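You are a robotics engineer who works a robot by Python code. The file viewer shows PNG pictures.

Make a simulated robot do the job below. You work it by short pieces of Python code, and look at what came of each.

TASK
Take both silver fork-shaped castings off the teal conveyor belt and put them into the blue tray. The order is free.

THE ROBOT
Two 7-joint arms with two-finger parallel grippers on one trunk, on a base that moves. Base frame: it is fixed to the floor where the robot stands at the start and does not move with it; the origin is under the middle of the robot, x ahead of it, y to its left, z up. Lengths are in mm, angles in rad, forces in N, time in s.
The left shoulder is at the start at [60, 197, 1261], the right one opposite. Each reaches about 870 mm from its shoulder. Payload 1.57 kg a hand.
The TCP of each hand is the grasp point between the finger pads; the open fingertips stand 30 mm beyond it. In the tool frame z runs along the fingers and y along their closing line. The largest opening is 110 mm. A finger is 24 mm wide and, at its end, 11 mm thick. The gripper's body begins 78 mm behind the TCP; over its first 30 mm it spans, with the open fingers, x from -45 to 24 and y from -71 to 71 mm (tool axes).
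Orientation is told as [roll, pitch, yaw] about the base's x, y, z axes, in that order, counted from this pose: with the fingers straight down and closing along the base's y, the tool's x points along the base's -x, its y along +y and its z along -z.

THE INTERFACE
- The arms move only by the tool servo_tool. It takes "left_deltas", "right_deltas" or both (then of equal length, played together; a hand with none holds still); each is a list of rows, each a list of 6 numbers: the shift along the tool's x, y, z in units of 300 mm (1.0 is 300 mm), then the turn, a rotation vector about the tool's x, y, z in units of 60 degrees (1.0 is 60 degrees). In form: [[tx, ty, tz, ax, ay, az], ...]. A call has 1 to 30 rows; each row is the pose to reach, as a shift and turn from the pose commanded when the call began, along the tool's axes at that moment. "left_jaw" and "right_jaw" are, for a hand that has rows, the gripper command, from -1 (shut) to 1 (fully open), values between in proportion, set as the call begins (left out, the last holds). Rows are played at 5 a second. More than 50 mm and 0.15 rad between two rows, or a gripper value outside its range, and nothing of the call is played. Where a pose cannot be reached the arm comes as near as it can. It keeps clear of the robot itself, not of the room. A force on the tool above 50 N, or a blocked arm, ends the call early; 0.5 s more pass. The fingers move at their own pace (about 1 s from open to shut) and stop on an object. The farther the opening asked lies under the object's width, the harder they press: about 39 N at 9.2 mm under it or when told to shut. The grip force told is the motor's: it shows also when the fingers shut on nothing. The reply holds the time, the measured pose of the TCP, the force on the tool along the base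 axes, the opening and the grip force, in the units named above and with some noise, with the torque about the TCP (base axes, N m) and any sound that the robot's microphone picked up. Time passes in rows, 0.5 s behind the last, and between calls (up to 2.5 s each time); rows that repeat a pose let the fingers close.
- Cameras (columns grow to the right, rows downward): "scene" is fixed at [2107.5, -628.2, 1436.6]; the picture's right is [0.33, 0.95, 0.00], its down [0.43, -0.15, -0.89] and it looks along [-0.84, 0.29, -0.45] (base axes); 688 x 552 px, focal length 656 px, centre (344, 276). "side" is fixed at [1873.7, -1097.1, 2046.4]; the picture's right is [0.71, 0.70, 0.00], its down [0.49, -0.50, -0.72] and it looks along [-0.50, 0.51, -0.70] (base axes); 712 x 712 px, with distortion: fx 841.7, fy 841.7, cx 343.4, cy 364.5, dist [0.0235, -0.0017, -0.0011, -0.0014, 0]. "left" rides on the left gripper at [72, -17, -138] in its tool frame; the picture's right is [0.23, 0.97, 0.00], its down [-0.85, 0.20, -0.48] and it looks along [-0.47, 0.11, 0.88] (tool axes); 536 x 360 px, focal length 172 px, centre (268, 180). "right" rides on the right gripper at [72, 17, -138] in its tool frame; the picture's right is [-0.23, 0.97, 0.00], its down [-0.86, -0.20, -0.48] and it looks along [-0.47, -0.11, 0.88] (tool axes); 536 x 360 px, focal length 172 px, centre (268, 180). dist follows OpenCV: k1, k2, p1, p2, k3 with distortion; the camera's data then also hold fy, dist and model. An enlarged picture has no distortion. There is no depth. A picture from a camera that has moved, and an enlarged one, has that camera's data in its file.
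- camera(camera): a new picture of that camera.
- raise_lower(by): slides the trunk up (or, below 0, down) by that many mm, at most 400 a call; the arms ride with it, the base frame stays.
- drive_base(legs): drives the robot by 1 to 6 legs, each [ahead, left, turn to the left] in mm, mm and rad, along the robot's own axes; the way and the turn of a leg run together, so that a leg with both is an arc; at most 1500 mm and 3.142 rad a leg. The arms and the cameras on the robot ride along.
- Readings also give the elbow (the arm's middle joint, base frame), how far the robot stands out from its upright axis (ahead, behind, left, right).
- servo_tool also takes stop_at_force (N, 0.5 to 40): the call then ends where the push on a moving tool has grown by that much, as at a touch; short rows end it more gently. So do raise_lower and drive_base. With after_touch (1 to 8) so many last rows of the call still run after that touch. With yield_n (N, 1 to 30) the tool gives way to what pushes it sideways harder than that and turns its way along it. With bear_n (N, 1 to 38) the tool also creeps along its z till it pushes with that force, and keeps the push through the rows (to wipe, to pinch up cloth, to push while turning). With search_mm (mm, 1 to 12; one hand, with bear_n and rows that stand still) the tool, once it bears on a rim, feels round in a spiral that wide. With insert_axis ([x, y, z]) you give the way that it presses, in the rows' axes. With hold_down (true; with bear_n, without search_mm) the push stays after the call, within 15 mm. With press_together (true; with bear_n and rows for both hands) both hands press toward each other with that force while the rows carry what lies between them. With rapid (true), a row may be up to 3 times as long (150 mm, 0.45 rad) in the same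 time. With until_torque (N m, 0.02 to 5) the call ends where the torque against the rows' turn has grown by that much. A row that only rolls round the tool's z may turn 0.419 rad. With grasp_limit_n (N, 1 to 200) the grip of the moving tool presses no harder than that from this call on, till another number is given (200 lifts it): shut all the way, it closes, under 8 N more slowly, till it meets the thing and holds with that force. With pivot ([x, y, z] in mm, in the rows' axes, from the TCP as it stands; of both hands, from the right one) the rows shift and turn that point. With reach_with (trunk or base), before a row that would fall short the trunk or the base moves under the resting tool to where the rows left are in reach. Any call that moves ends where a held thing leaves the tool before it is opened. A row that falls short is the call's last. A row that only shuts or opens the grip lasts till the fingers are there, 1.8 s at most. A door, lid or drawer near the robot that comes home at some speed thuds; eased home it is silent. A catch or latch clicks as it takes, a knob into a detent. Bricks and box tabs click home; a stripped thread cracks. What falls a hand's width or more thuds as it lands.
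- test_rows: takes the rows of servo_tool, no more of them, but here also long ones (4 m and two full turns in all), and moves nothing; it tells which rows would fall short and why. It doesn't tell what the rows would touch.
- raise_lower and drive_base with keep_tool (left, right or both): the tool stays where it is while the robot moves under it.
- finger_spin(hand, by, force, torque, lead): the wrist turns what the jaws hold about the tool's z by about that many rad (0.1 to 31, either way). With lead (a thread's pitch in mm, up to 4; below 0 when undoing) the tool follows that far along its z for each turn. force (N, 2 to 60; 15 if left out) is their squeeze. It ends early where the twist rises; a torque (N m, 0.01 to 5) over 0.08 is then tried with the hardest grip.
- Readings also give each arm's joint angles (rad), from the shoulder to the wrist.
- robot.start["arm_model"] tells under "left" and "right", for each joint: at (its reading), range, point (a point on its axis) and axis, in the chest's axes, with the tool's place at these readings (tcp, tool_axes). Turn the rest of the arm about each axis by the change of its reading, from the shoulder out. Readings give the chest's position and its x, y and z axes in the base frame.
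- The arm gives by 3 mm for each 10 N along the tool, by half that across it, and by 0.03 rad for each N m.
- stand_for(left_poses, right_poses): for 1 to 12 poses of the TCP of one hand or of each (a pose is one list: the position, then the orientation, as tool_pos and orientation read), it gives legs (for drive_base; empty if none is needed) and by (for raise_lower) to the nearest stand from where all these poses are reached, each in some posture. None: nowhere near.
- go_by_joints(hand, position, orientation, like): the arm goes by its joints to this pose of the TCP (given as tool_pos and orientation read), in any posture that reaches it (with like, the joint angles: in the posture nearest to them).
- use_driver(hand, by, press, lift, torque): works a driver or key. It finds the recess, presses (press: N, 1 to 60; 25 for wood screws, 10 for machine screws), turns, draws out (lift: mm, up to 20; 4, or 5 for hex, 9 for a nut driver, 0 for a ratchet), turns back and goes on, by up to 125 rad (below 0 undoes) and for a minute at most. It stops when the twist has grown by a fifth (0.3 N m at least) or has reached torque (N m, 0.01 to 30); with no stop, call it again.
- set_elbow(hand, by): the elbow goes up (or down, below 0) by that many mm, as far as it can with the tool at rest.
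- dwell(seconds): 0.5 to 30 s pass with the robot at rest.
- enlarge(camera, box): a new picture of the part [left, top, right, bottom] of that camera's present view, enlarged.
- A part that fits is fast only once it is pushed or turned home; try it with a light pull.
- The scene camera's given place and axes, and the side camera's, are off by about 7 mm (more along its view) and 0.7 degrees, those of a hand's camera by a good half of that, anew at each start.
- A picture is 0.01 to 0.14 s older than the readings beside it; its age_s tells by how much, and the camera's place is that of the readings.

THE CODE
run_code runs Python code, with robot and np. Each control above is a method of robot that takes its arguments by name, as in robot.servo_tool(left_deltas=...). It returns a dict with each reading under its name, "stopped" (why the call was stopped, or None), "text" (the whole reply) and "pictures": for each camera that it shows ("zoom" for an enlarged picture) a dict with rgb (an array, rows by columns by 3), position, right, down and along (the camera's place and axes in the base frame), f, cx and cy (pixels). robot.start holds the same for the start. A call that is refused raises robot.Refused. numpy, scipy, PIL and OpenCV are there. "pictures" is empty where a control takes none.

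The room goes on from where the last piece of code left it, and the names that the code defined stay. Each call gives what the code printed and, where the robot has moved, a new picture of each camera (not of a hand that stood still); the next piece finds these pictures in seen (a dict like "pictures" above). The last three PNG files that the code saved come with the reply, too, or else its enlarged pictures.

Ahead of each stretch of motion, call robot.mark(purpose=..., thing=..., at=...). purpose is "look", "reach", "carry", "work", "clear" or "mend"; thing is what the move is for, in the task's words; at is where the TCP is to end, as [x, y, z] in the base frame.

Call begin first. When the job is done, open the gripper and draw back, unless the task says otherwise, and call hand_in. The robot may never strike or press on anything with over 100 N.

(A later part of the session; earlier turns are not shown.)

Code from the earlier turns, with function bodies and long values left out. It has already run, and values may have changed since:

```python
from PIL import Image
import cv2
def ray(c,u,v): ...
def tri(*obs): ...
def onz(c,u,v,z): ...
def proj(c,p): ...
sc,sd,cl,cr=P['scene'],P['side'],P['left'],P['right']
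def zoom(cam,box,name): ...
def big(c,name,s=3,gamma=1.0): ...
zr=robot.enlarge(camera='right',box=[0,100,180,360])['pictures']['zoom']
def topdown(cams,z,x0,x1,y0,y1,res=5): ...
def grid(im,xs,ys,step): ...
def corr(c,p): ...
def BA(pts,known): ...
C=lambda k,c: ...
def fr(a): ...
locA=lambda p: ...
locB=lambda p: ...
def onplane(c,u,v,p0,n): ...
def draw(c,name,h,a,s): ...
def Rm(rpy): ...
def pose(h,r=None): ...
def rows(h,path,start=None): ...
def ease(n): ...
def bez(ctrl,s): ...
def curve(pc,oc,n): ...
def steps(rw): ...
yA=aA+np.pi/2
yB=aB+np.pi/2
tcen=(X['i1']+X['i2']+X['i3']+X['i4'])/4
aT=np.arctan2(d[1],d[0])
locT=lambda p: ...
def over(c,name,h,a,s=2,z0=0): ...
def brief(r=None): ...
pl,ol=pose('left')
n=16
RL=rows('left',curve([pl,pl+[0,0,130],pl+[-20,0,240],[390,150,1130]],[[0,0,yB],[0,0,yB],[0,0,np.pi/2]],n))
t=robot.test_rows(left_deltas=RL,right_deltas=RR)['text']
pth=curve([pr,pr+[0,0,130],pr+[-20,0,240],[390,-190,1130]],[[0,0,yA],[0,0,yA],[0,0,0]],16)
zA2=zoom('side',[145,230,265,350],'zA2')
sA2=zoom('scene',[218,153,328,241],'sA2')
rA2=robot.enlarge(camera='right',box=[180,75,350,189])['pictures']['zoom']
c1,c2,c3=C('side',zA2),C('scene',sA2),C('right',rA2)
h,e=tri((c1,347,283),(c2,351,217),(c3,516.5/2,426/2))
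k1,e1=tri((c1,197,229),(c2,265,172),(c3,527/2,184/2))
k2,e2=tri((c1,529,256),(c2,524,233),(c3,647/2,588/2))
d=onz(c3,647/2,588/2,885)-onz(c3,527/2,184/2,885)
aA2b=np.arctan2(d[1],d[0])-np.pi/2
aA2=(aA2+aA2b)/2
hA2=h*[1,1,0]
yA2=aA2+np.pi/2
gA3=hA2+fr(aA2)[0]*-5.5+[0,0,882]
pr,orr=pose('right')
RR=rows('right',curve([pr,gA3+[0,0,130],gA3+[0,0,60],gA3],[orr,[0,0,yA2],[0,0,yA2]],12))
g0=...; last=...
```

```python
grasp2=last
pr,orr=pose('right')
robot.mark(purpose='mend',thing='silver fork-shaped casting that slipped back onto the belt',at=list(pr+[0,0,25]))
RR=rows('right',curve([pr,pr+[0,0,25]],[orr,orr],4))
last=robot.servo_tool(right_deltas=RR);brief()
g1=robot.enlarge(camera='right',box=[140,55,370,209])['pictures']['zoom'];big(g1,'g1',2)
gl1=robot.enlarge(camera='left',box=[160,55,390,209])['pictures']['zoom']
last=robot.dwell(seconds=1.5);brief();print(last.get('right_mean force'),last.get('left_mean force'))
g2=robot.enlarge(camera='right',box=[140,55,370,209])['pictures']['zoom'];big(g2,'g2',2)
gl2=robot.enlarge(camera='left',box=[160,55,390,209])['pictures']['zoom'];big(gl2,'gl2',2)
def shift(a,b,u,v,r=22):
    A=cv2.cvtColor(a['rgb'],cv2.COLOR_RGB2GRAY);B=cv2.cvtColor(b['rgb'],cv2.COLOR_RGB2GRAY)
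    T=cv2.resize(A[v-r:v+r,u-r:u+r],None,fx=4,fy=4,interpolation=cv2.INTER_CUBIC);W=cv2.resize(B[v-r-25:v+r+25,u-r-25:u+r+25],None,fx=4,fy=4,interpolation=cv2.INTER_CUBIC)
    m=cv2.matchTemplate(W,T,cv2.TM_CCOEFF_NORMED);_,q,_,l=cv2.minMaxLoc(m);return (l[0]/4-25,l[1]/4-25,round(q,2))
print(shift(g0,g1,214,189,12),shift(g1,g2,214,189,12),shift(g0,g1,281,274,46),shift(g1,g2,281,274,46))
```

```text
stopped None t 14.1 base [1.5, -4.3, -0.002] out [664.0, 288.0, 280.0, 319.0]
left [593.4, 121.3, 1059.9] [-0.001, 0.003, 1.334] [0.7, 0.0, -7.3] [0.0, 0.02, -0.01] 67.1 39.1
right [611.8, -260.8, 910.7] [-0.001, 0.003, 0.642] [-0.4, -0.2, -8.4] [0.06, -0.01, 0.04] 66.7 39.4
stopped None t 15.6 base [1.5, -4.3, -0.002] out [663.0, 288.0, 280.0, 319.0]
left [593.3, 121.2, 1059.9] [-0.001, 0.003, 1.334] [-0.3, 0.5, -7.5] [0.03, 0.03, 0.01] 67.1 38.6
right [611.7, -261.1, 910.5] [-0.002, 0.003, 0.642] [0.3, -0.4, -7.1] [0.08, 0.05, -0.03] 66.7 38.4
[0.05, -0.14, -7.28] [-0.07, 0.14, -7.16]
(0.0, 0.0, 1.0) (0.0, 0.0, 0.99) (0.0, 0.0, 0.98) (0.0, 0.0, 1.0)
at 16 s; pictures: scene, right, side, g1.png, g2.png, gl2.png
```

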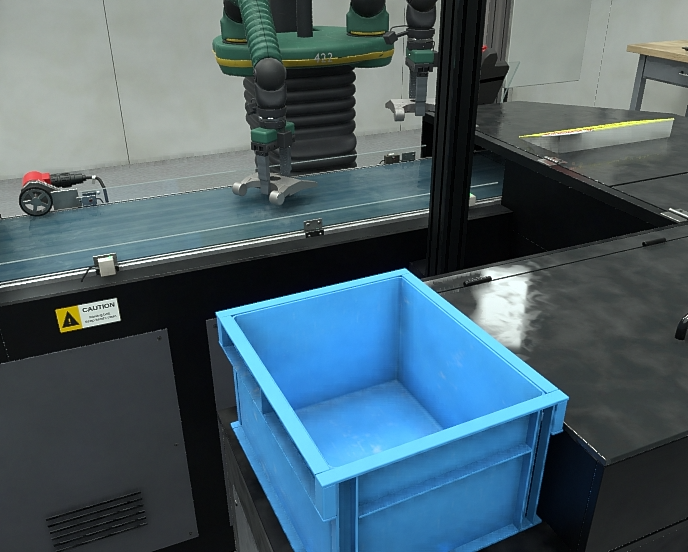

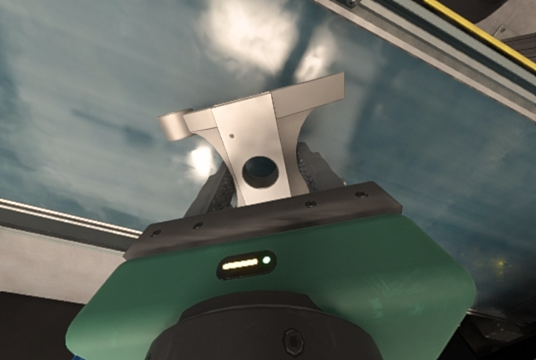

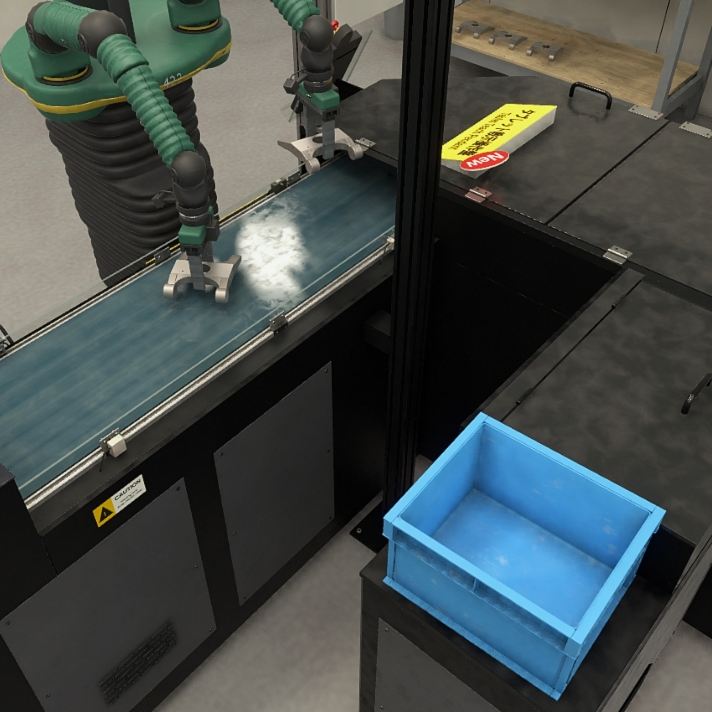

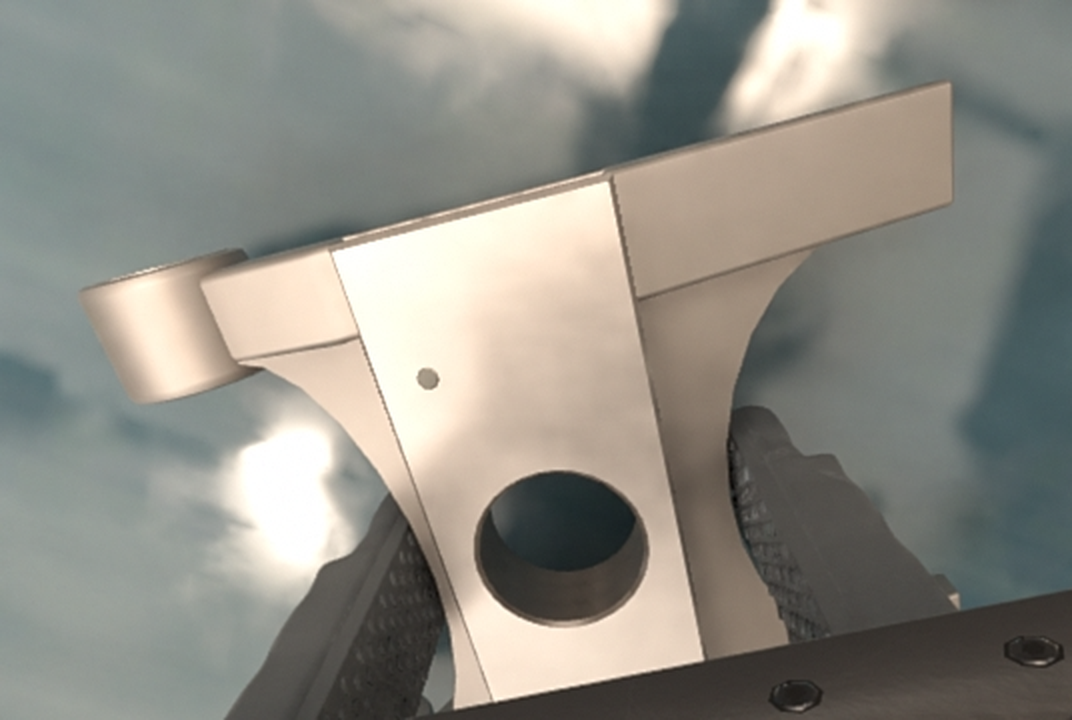

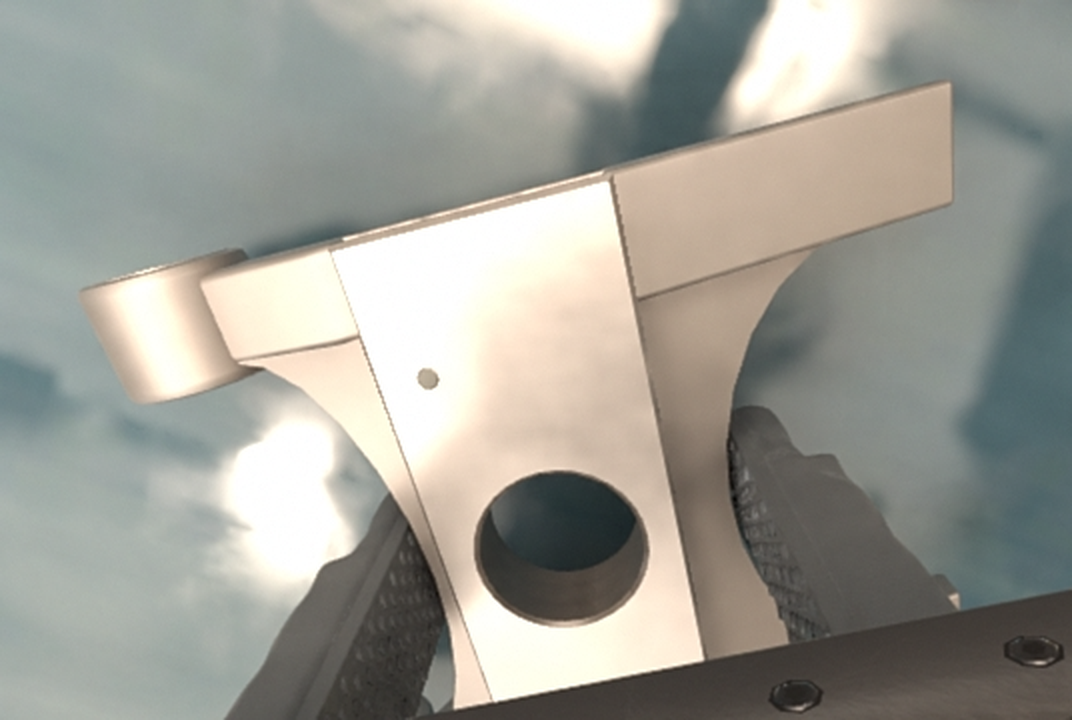

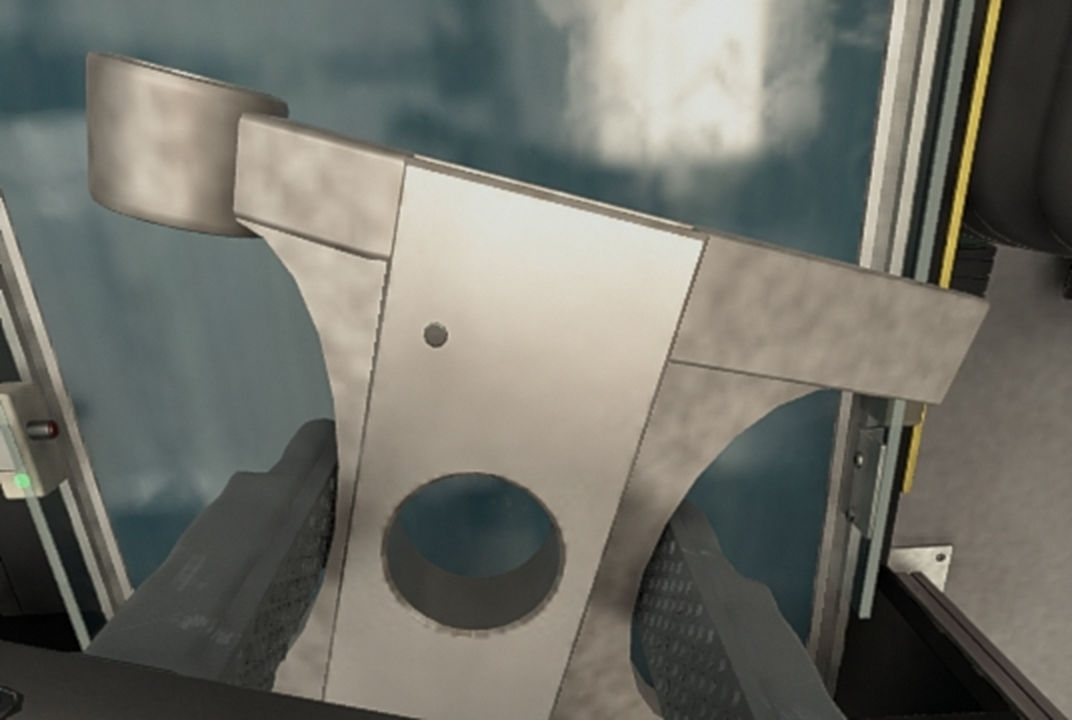

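```python
robot.mark(purpose='carry',thing='both silver fork-shaped castings',at=[390,-190,1130])
pl,ol=pose('left');pr,orr=pose('right');n=22
RL=rows('left',curve([pl,pl+[-80,10,65],[390,150,1130]],[ol,[0,0,np.pi/2]],n))
RR=rows('right',curve([pr,pr+[0,0,130],pr+[-20,0,220],[390,-190,1130]],[orr,orr,[0,0,0]],n))
print(steps(RL),steps(RR));t=robot.test_rows(left_deltas=RL,right_deltas=RR)['text'];print(t)
def held():
    a=robot.enlarge(camera='right',box=[140,55,370,209])['pictures']['zoom'];b=robot.enlarge(camera='left',box=[160,55,390,209])['pictures']['zoom']
    print('creep px right',shift(g0,a,214,189,12),'left',shift(gl2,b,218,167,12))
views=[]
def look():
    a=robot.camera(camera='right')['pictures']['right'];b=robot.camera(camera='left')['pictures']['left']
    big(a,'r3',3,.8);big(b,'l3',3,.8);views.append((C('left',b),C('right',a)));return views[-1]
if t.startswith('every'):
    last=robot.servo_tool(left_deltas=RL,right_deltas=RR);brief();held();vl,vr=look()
```

```text
(np.float64(13.3), np.float64(0.014)) (np.float64(22.7), np.float64(0.051))
every row is in reach
stopped None t 20.9 base [1.5, -4.3, -0.002] out [444.0, 289.0, 288.0, 267.0]
left [387.2, 150.0, 1130.2] [0.004, 0.001, 1.571] [-0.2, 0.8, -7.4] [0.03, 0.04, 0.02] 67.1 38.8
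right [386.4, -190.5, 1129.1] [0.005, -0.008, 0.004] [-0.7, -0.3, -7.6] [0.06, 0.0, -0.01] 66.7 39.0
creep px right (0.0, 0.0, 0.99) left (0.0, 0.0, 0.99)
at 21 s; pictures: scene, right, left, side, r3.png, l3.png
```

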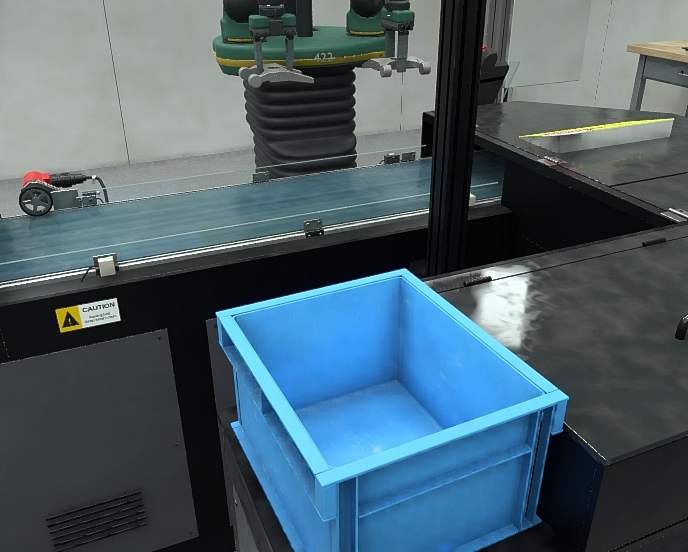

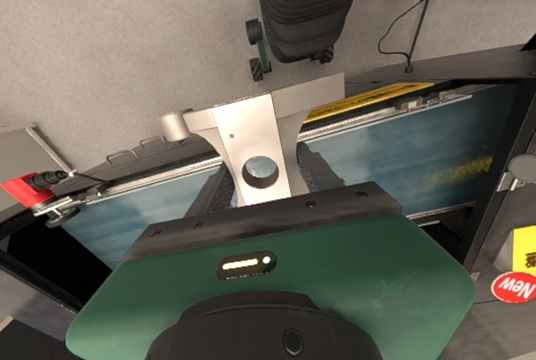

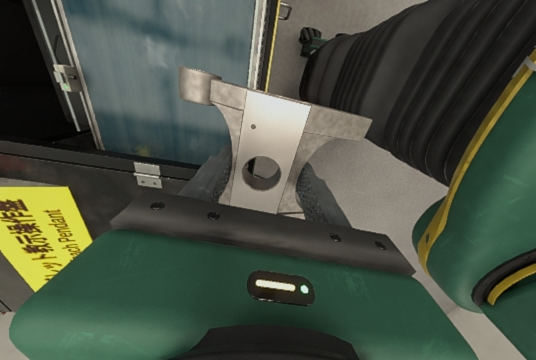

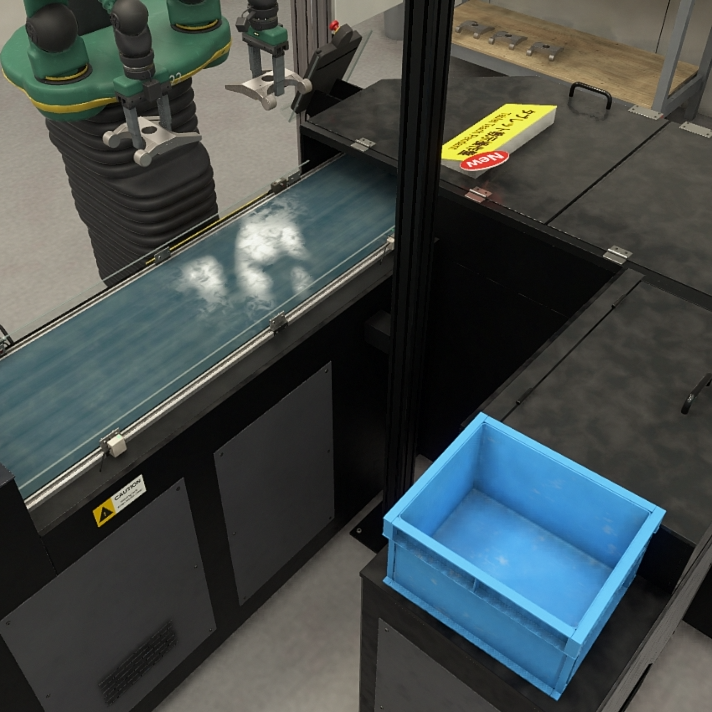

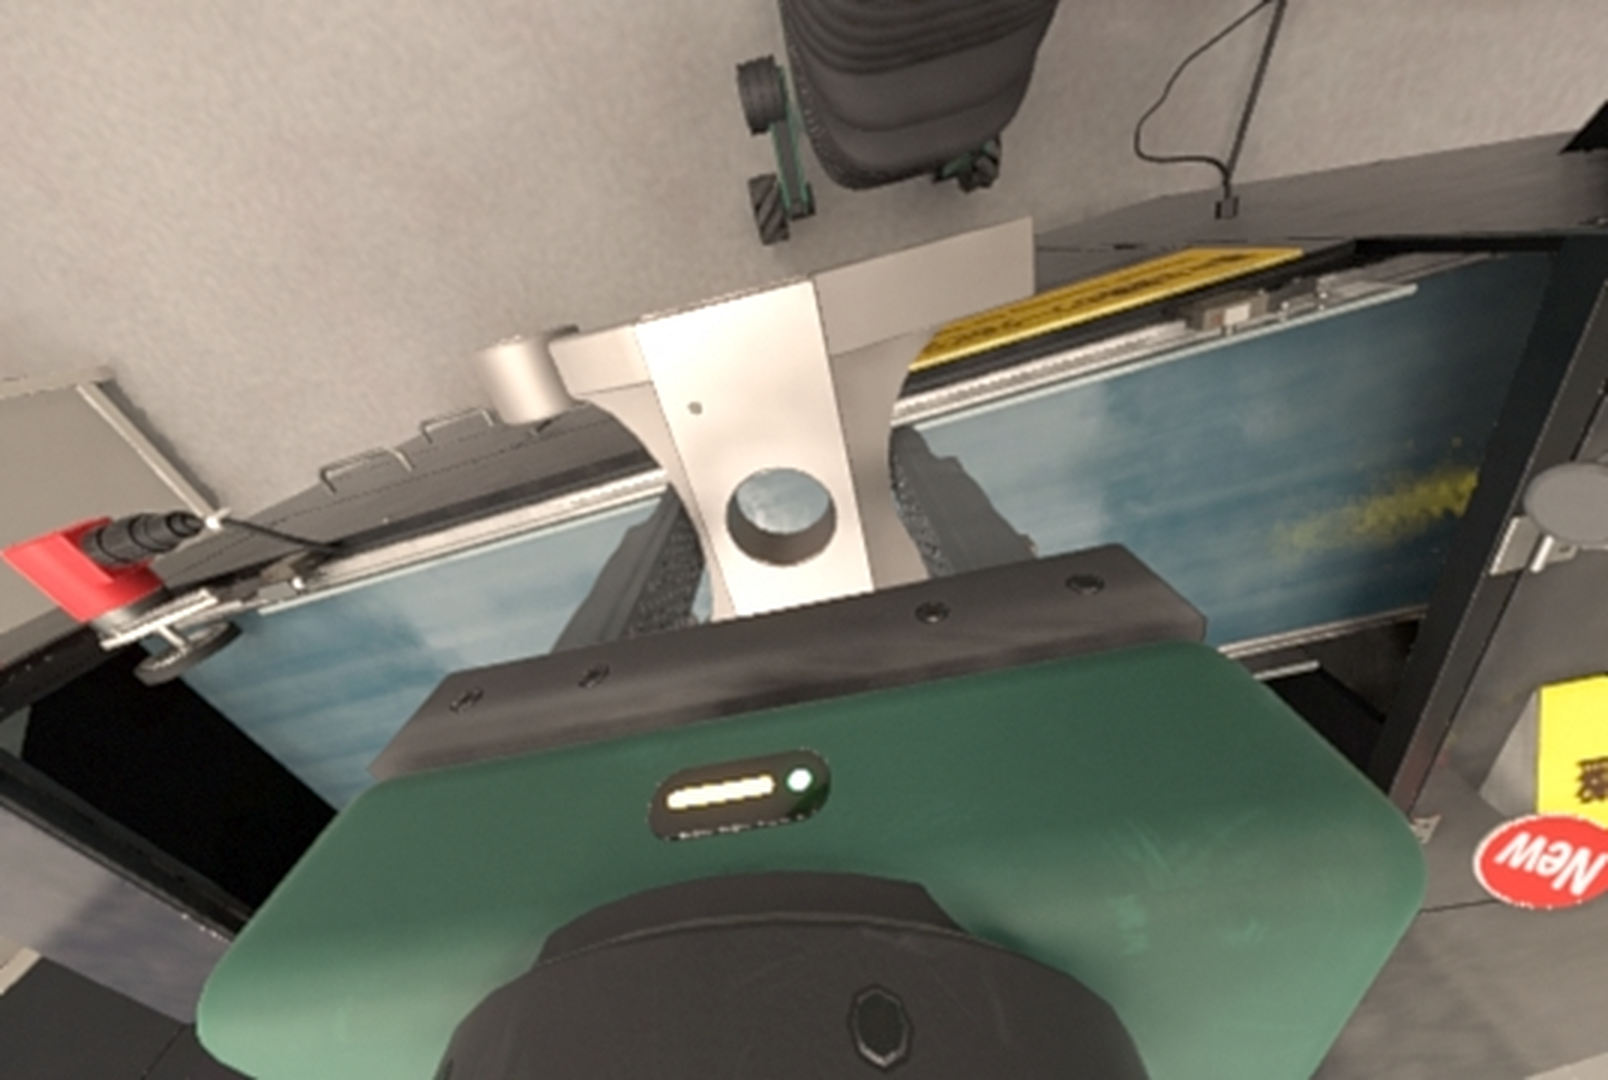

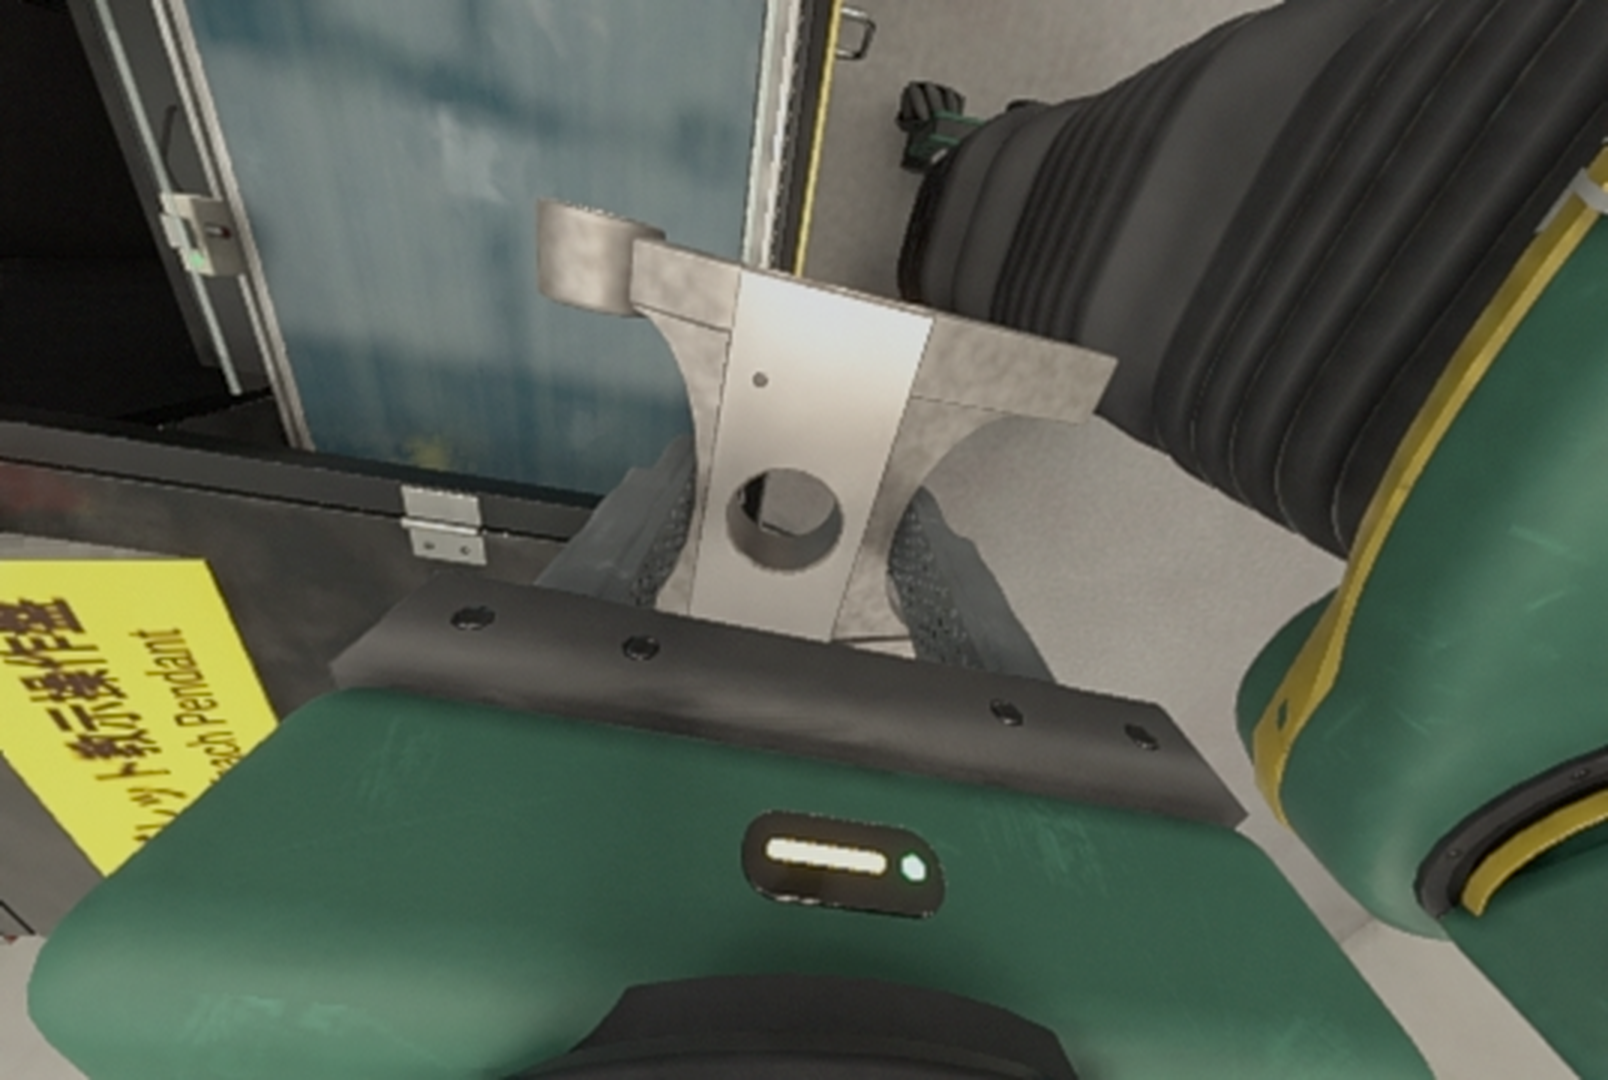

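```python
csc,csd,ccl,ccr=C('scene',sc),C('side',sd),C('left',cl),C('right',cr)
print('back wall',onz(csc,0,180,0),onz(csc,420,128,0))
print('left stuff: bin',onz(csd,395,39,0),'bench leg',onz(csd,690,118,0),'post',onz(ccl,1175/3,130/3,0))
czr=C('right',zr)
for n,(u,v) in dict(part0=(215,110),part1=(360,300),cab1=(490,275),cab2=(1180,20)).items():print(n,onz(czr,u/3,v/3,0))
print('part',onz(vr,108/3,372/3,0),onz(vr,218/3,498/3,0),'cab',onz(vr,310/3,490/3,0))
print('cover',onz(czr,40/3,580/3,988),onz(csd,12,478,988))
print('cab far floor',onz(csd,275/2,1424/2,0),onz(csd,765/2,985/2,0))
eT=fr(aT)
pL=tcen*[1,1,0]+eT[0]*-70;pR=tcen*[1,1,0]+eT[0]*70
hd=aT+np.pi/2
print(robot.stand_for(left_poses=[list(pL+[0,0,z])+[0,0,hd+np.pi/2-2*np.pi] for z in (885,1100)])['text'])
print(robot.stand_for(right_poses=[list(pR+[0,0,z])+[0,0,hd-np.pi/2] for z in (885,1100)])['text'])
q=robot.enlarge(camera='right',box=[0,290,104,360])['pictures']['zoom'];big(q,'q',2,.6)
q2=robot.enlarge(camera='left',box=[0,270,134,360])['pictures']['zoom'];big(q2,'q2',2,.6)
q3=zoom('scene',[420,0,688,200],'q3')
```

```text
back wall [-2590.1 -1354.6     0. ] [-2803.3  1826.9     0. ]
left stuff: bin [-1286.7  2529.3     0. ] bench leg [ 384.6 2849.5    0. ] post [-66.2 693.1   0. ]
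part0 [  204.6 -1797.3     0. ]
part1 [  575.3 -1814.9     0. ]
cab1 [  585.5 -1534.9     0. ]
cab2 [ 435.3 -144.3    0. ]
part [  206.8 -1789.      0. ] [  538.2 -1782.9     0. ] cab [  571.6 -1535.8     0. ]
cover [ 474.9 -914.1  988. ] [ 911.2 -866.9  988. ]
cab far floor [ 881.5 -812.1    0. ] [858.5  92.7   0. ]
legs: [[1200.0, -1050.0, 0.0], [0.0, 0.0, -0.262]]
by: 0.0
legs: [[1200.0, -900.0, 0.0], [0.0, 0.0, 1.571]]
by: 0.0
at 21 s; pictures: scene, side, q.png, q2.png, q3.png
```

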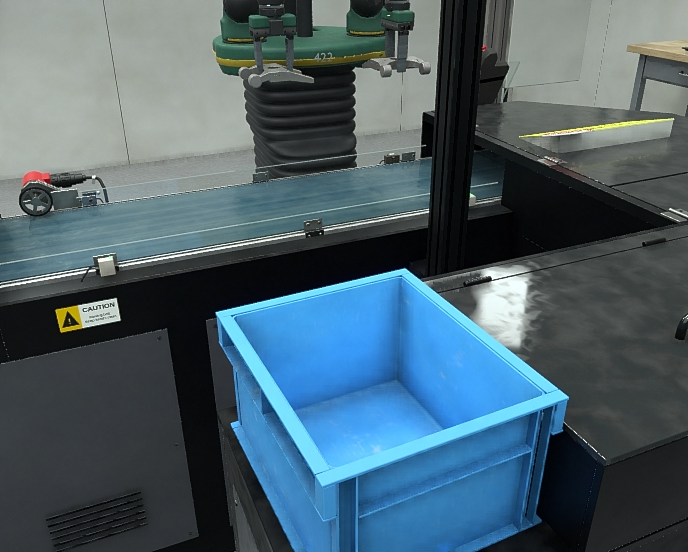

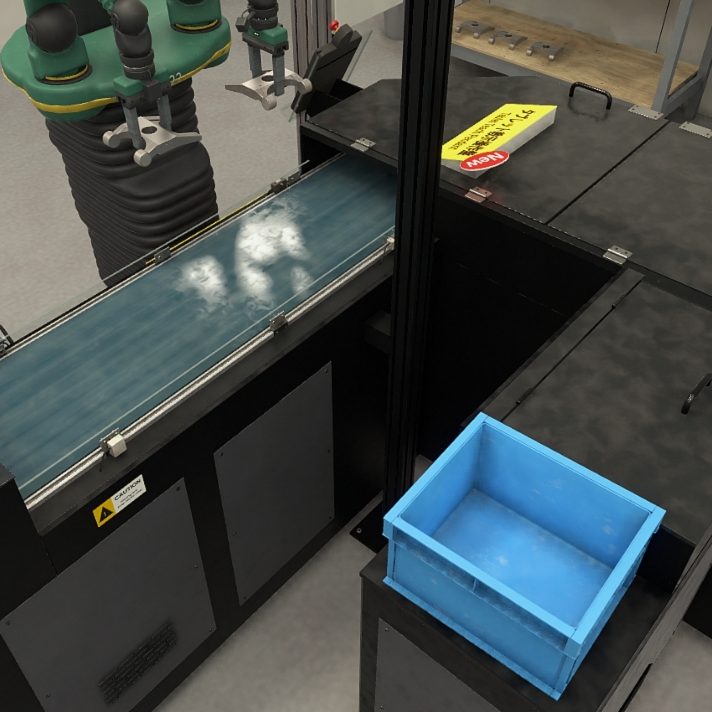

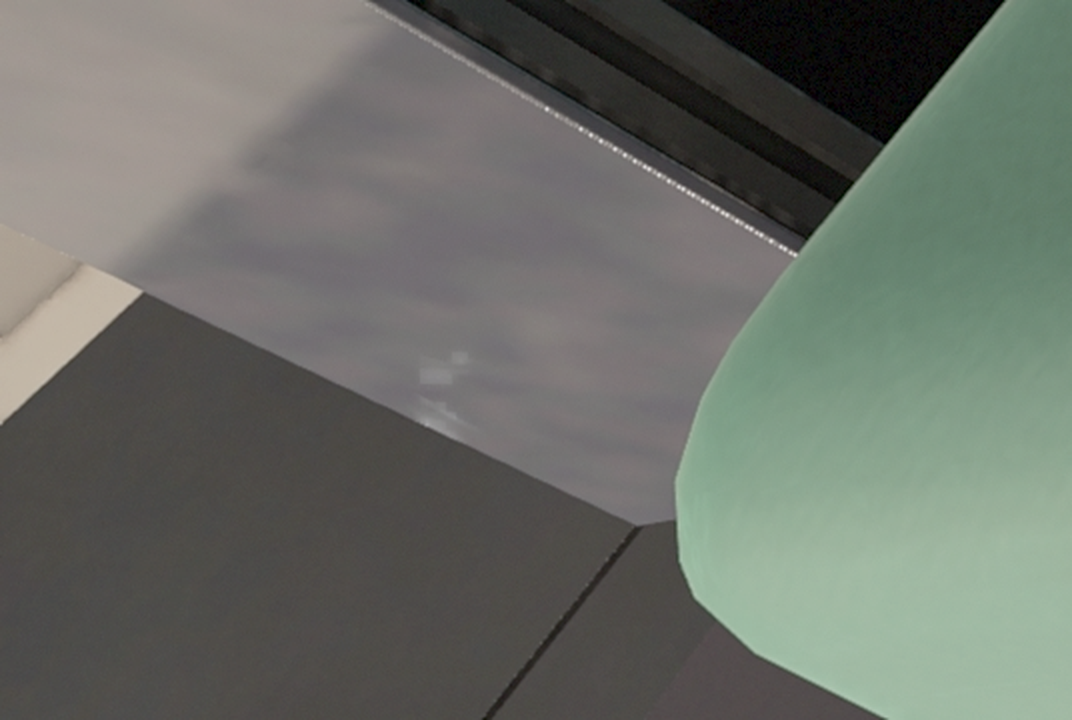

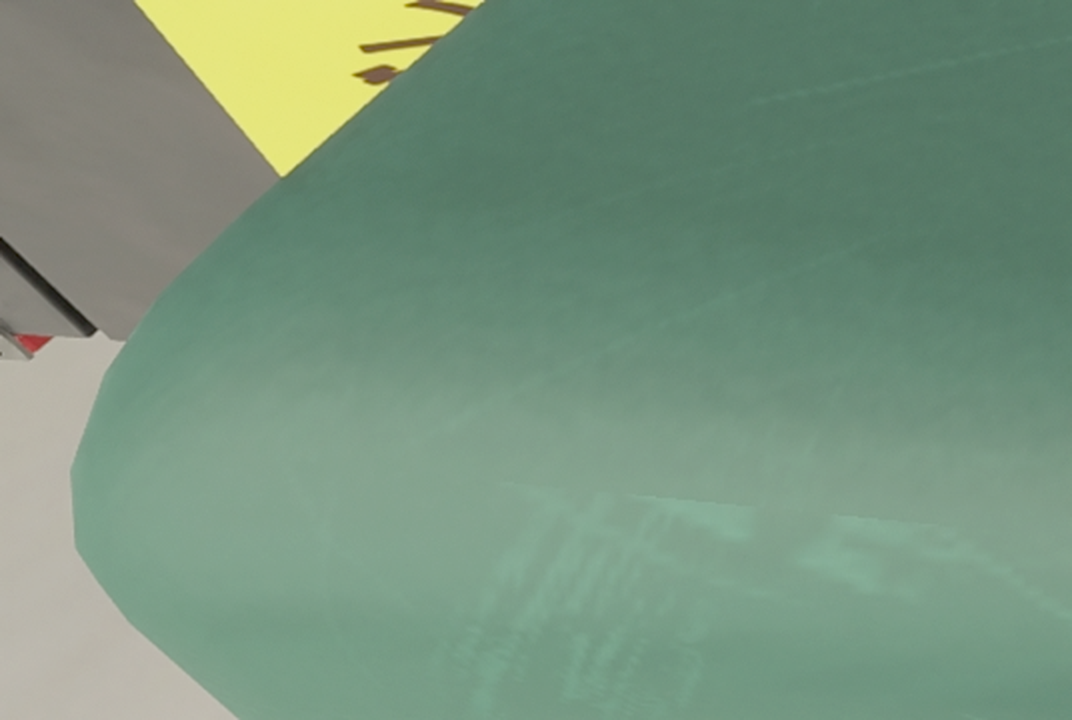

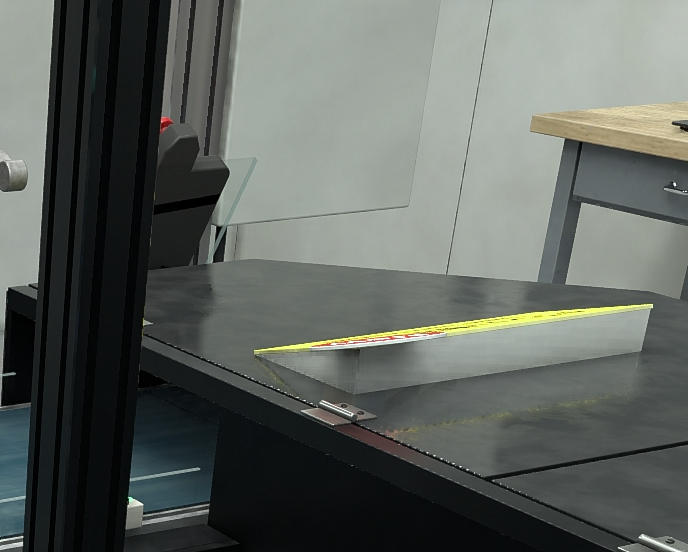

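```python
cq=C('right',q)
def az(c,u,v):
    o,d=ray(c,u,v);return o[:2],d[:2]/np.linalg.norm(d[:2])
def cross(a,b):
    t=np.linalg.solve(np.array([a[1],-b[1]]).T,b[0]-a[0]);return (a[0]+a[1]*t[0]).round()
print('seam',cross(az(cq,560/2,626/2),az(czr,255/3,1055/3)))
print('partition end',cross(az(cq,72/2,357/2),az(czr,105/3,932/3)))
for p in [(700,-2600),(700,-3000),(700,-3400),(1500,-2800),(2000,-2400),(2200,-1800),(2300,-1000)]:
    print(p,robot.stand_for(right_poses=[[p[0],p[1],1100,0,0,0]])['legs'])
```

```text
seam [ 2534. -3321.]
partition end [ 1153. -1849.]
(700, -2600) None
(700, -3000) None
(700, -3400) None
(1500, -2800) None
(2000, -2400) None
(2200, -1800) None
(2300, -1000) None
at 21 s; pictures: scene, side
```

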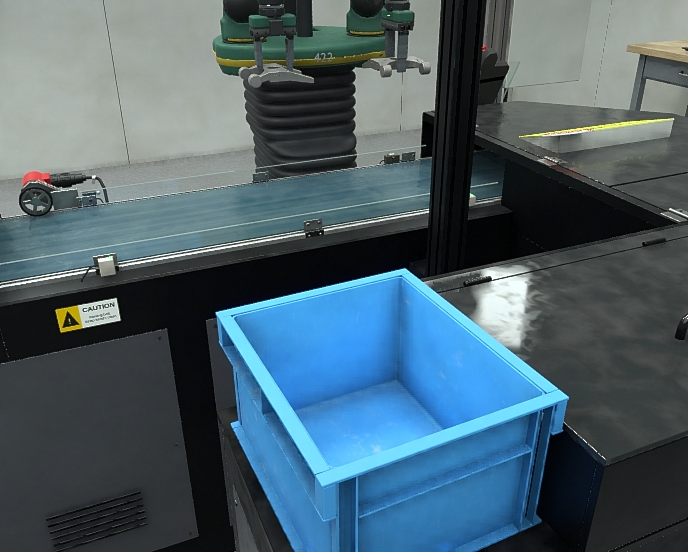

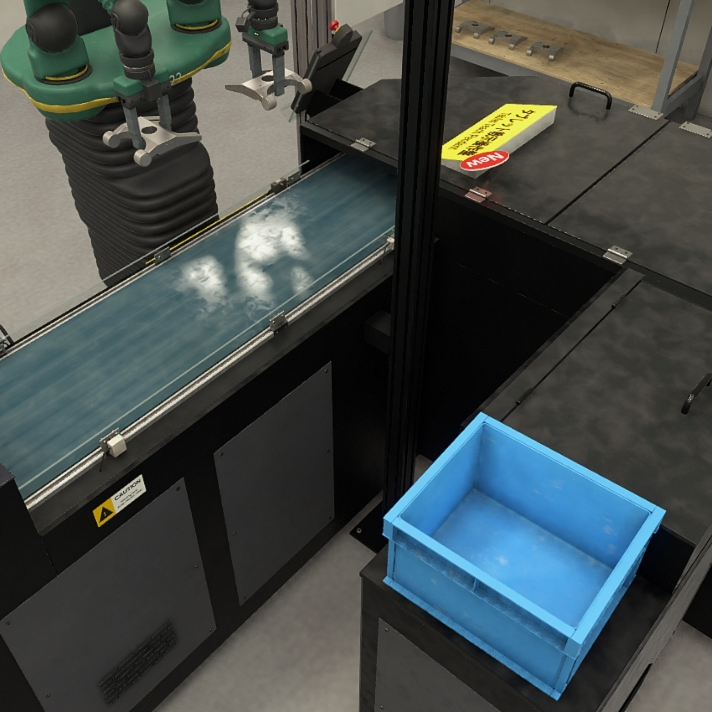

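```python
print('cover far edge',onz(cq,637/2,525/2,988),onz(cq,0,225/2,988),onz(czr,0,785/3,988),onz(czr,280/3,935/3,988))
print('cover near edge',onz(cq,370/2,0,988),onz(cq,797/2,256/2,988))
o,xs,ys=topdown([ccr,ccl,vr],0,-600,1600,-2600,200,4)
Image.fromarray(np.vstack([grid(i,xs,ys,250) for i in o])).save('td.png')
q4=robot.enlarge(camera='right',box=[0,105,180,226])['pictures']['zoom'];big(q4,'q4',3,.8)
```

```text
cover far edge [  970.9 -1102.8   988. ] [  742.8 -1117.5   988. ] [  633.1 -1124.    988. ] [  869.4 -1105.9   988. ]
cover near edge [ 671.  -914.9  988. ] [ 819.1 -907.9  988. ]
at 21 s; pictures: td.png, q4.png
```

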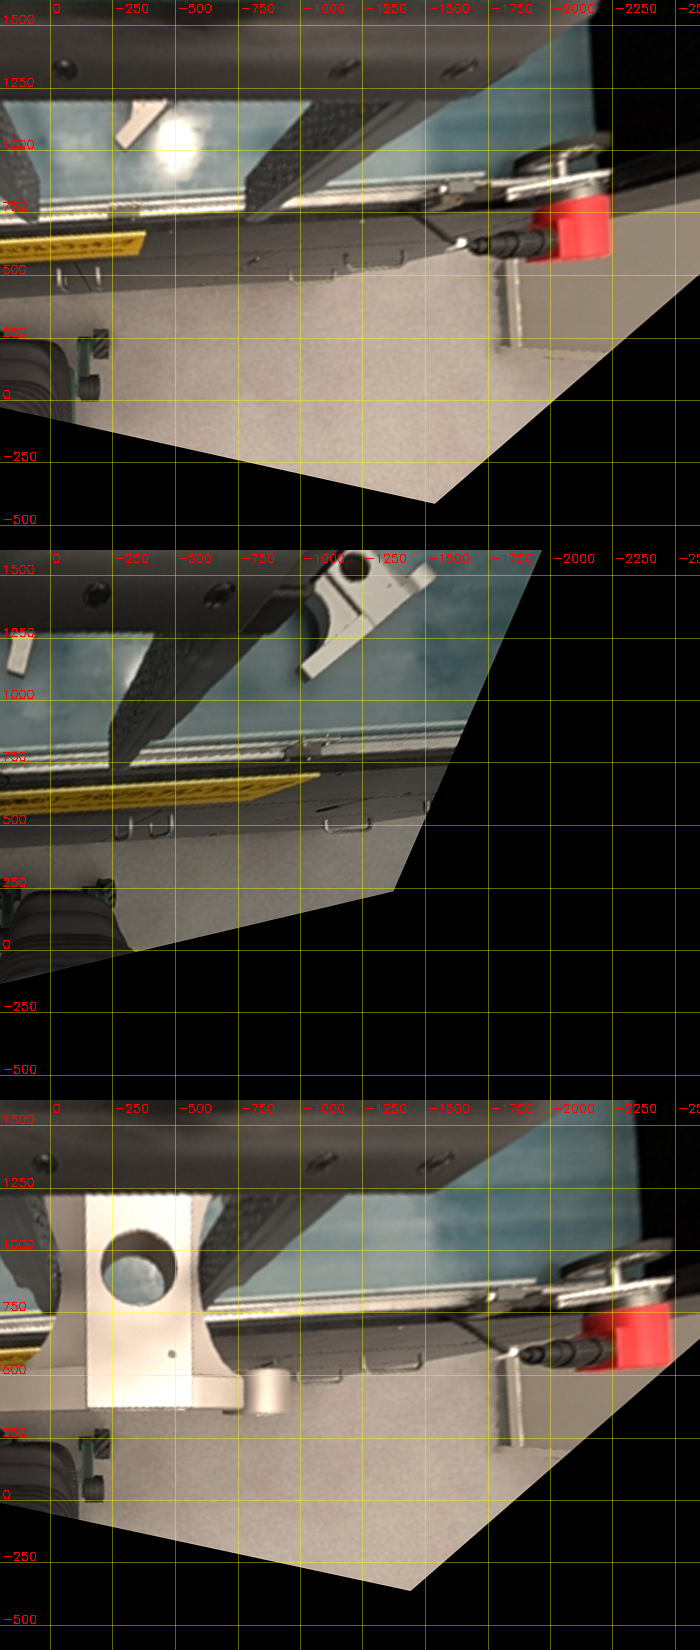

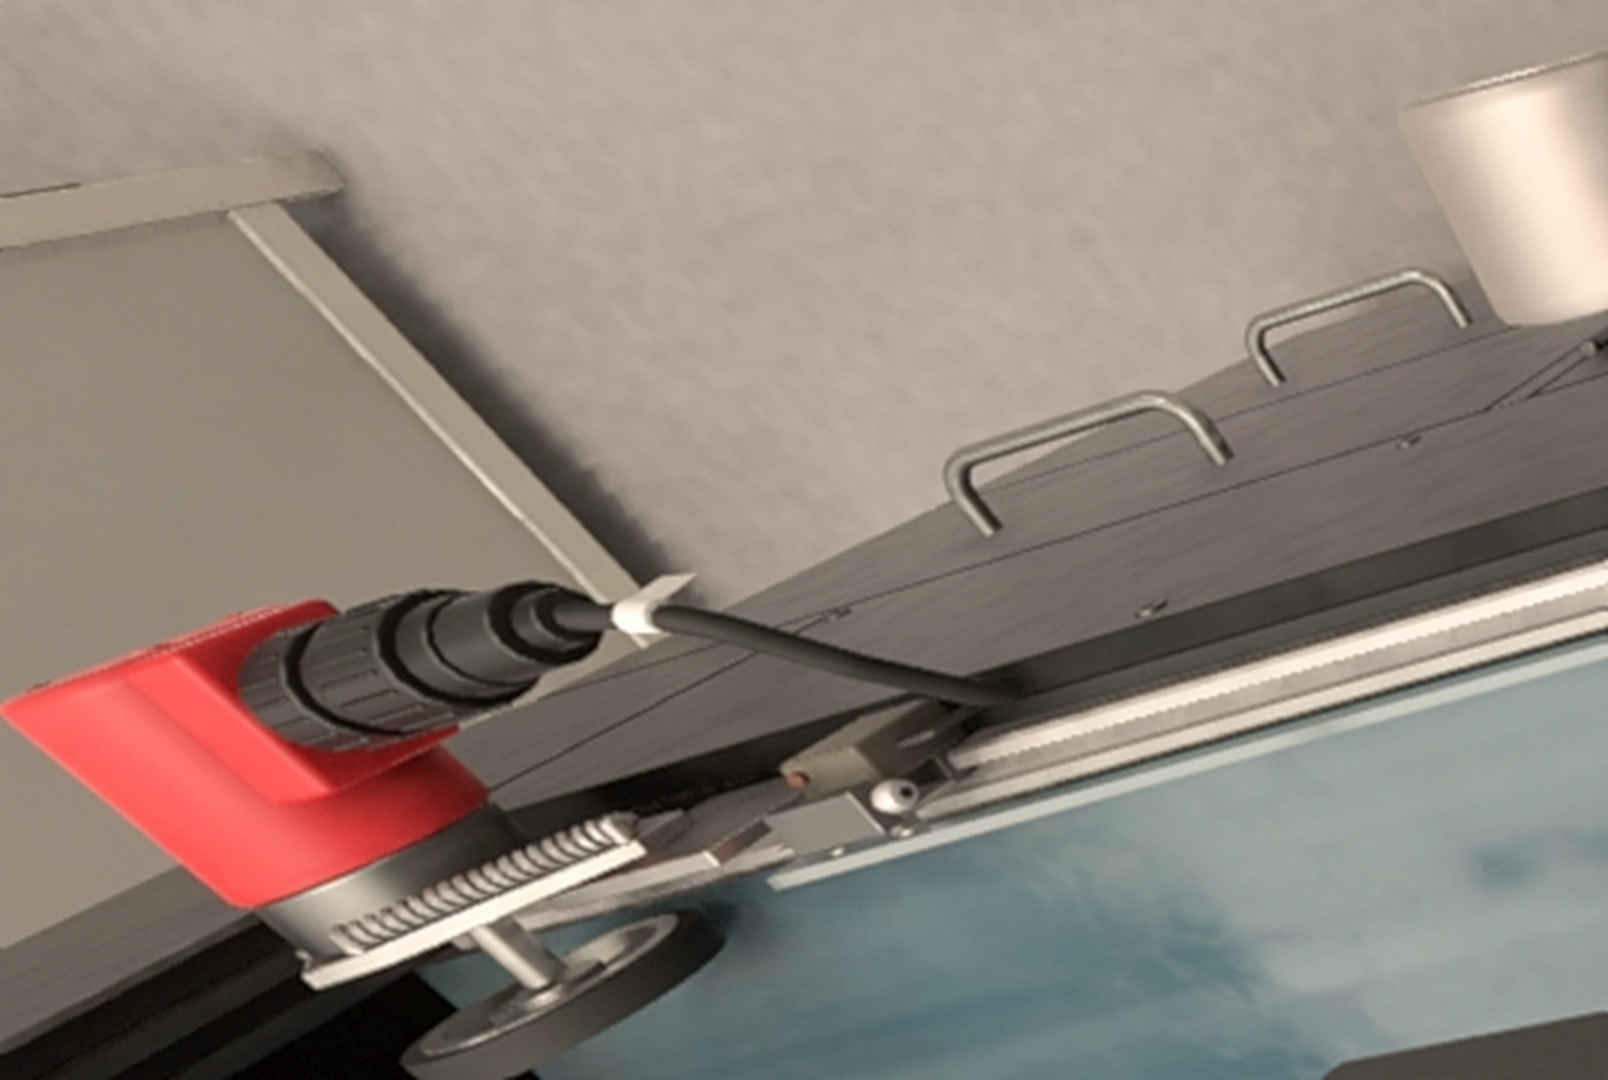

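```python
def leg(frm,to):
    th=to[2]-frm[2];d=fr(frm[2])[:2,:2]@(np.array(to[:2],float)-frm[:2])
    if abs(th)>1e-4:
        V=np.array([[np.sin(th),-(1-np.cos(th))],[1-np.cos(th),np.sin(th)]])/th;d=np.linalg.solve(V,d)
    return [float(d[0]),float(d[1]),float(th)]
def tcp_at(b,rel=(388,-187,1130)): return list(np.array([b[0],b[1],0])+fr(b[2]).T@rel)
b=np.array(last['robot x, y, heading']);to=[-280,-1440,0.05];lg=leg(b,to);print(lg)
robot.mark(purpose='carry',thing='both silver fork-shaped castings',at=tcp_at(to))
last=robot.drive_base(legs=[lg]);print(last['text']);held();vl,vr=look()
o,xs,ys=topdown([vr,vl],0,-1000,2200,-3800,0,5)
Image.fromarray(np.hstack([grid(i,xs,ys,250) for i in o])).save('td.png')
```

```text
[-315.90801523389405, -1428.6921473454288, 0.052000000000000005]
time_s: 28.0
left_tool_pos: [99.4, -1255.1, 1129.9]
left_orientation: [0.003, -0.001, 1.635]
left_wrist_force: [-0.2, -0.3, -6.8]
left_wrist_torque: [-0.01, 0.06, -0.02]
left_gripper_width: 67.1
left_grip_force: 38.5
left_joint angles: [-0.496, 0.154, -0.382, 2.19, 0.082, 0.81, 1.632]
left_elbow: [-151.7, -1250.8, 1563.1]
right_tool_pos: [120.5, -1597.2, 1129.6]
right_orientation: [0.005, -0.004, 0.068]
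right_wrist_force: [-0.1, -0.2, -7.6]
right_wrist_torque: [0.09, 0.02, -0.05]
right_gripper_width: 66.7
right_grip_force: 38.8
right_joint angles: [0.028, 0.131, 0.051, 2.21, -0.005, 0.794, 0.021]
right_elbow: [-130.7, -1616.6, 1564.3]
trunk travel left (down, up): [-756.0, 234.0]
robot x, y, heading: [-281.9, -1426.4, 0.064]
stands out: [443.0, 299.0, 293.0, 295.0]
chest position: [-275.5, -1432.7, 1260.7]
chest axes: [[0.998, 0.0634, -0.0026], [-0.0634, 0.998, 0.0025], [0.0027, -0.0023, 1.0]]
creep px right (-0.25, 0.0, 0.98) left (0.0, 0.0, 0.95)
at 28 s; pictures: scene, right, left, side, r3.png, l3.png, td.png
```

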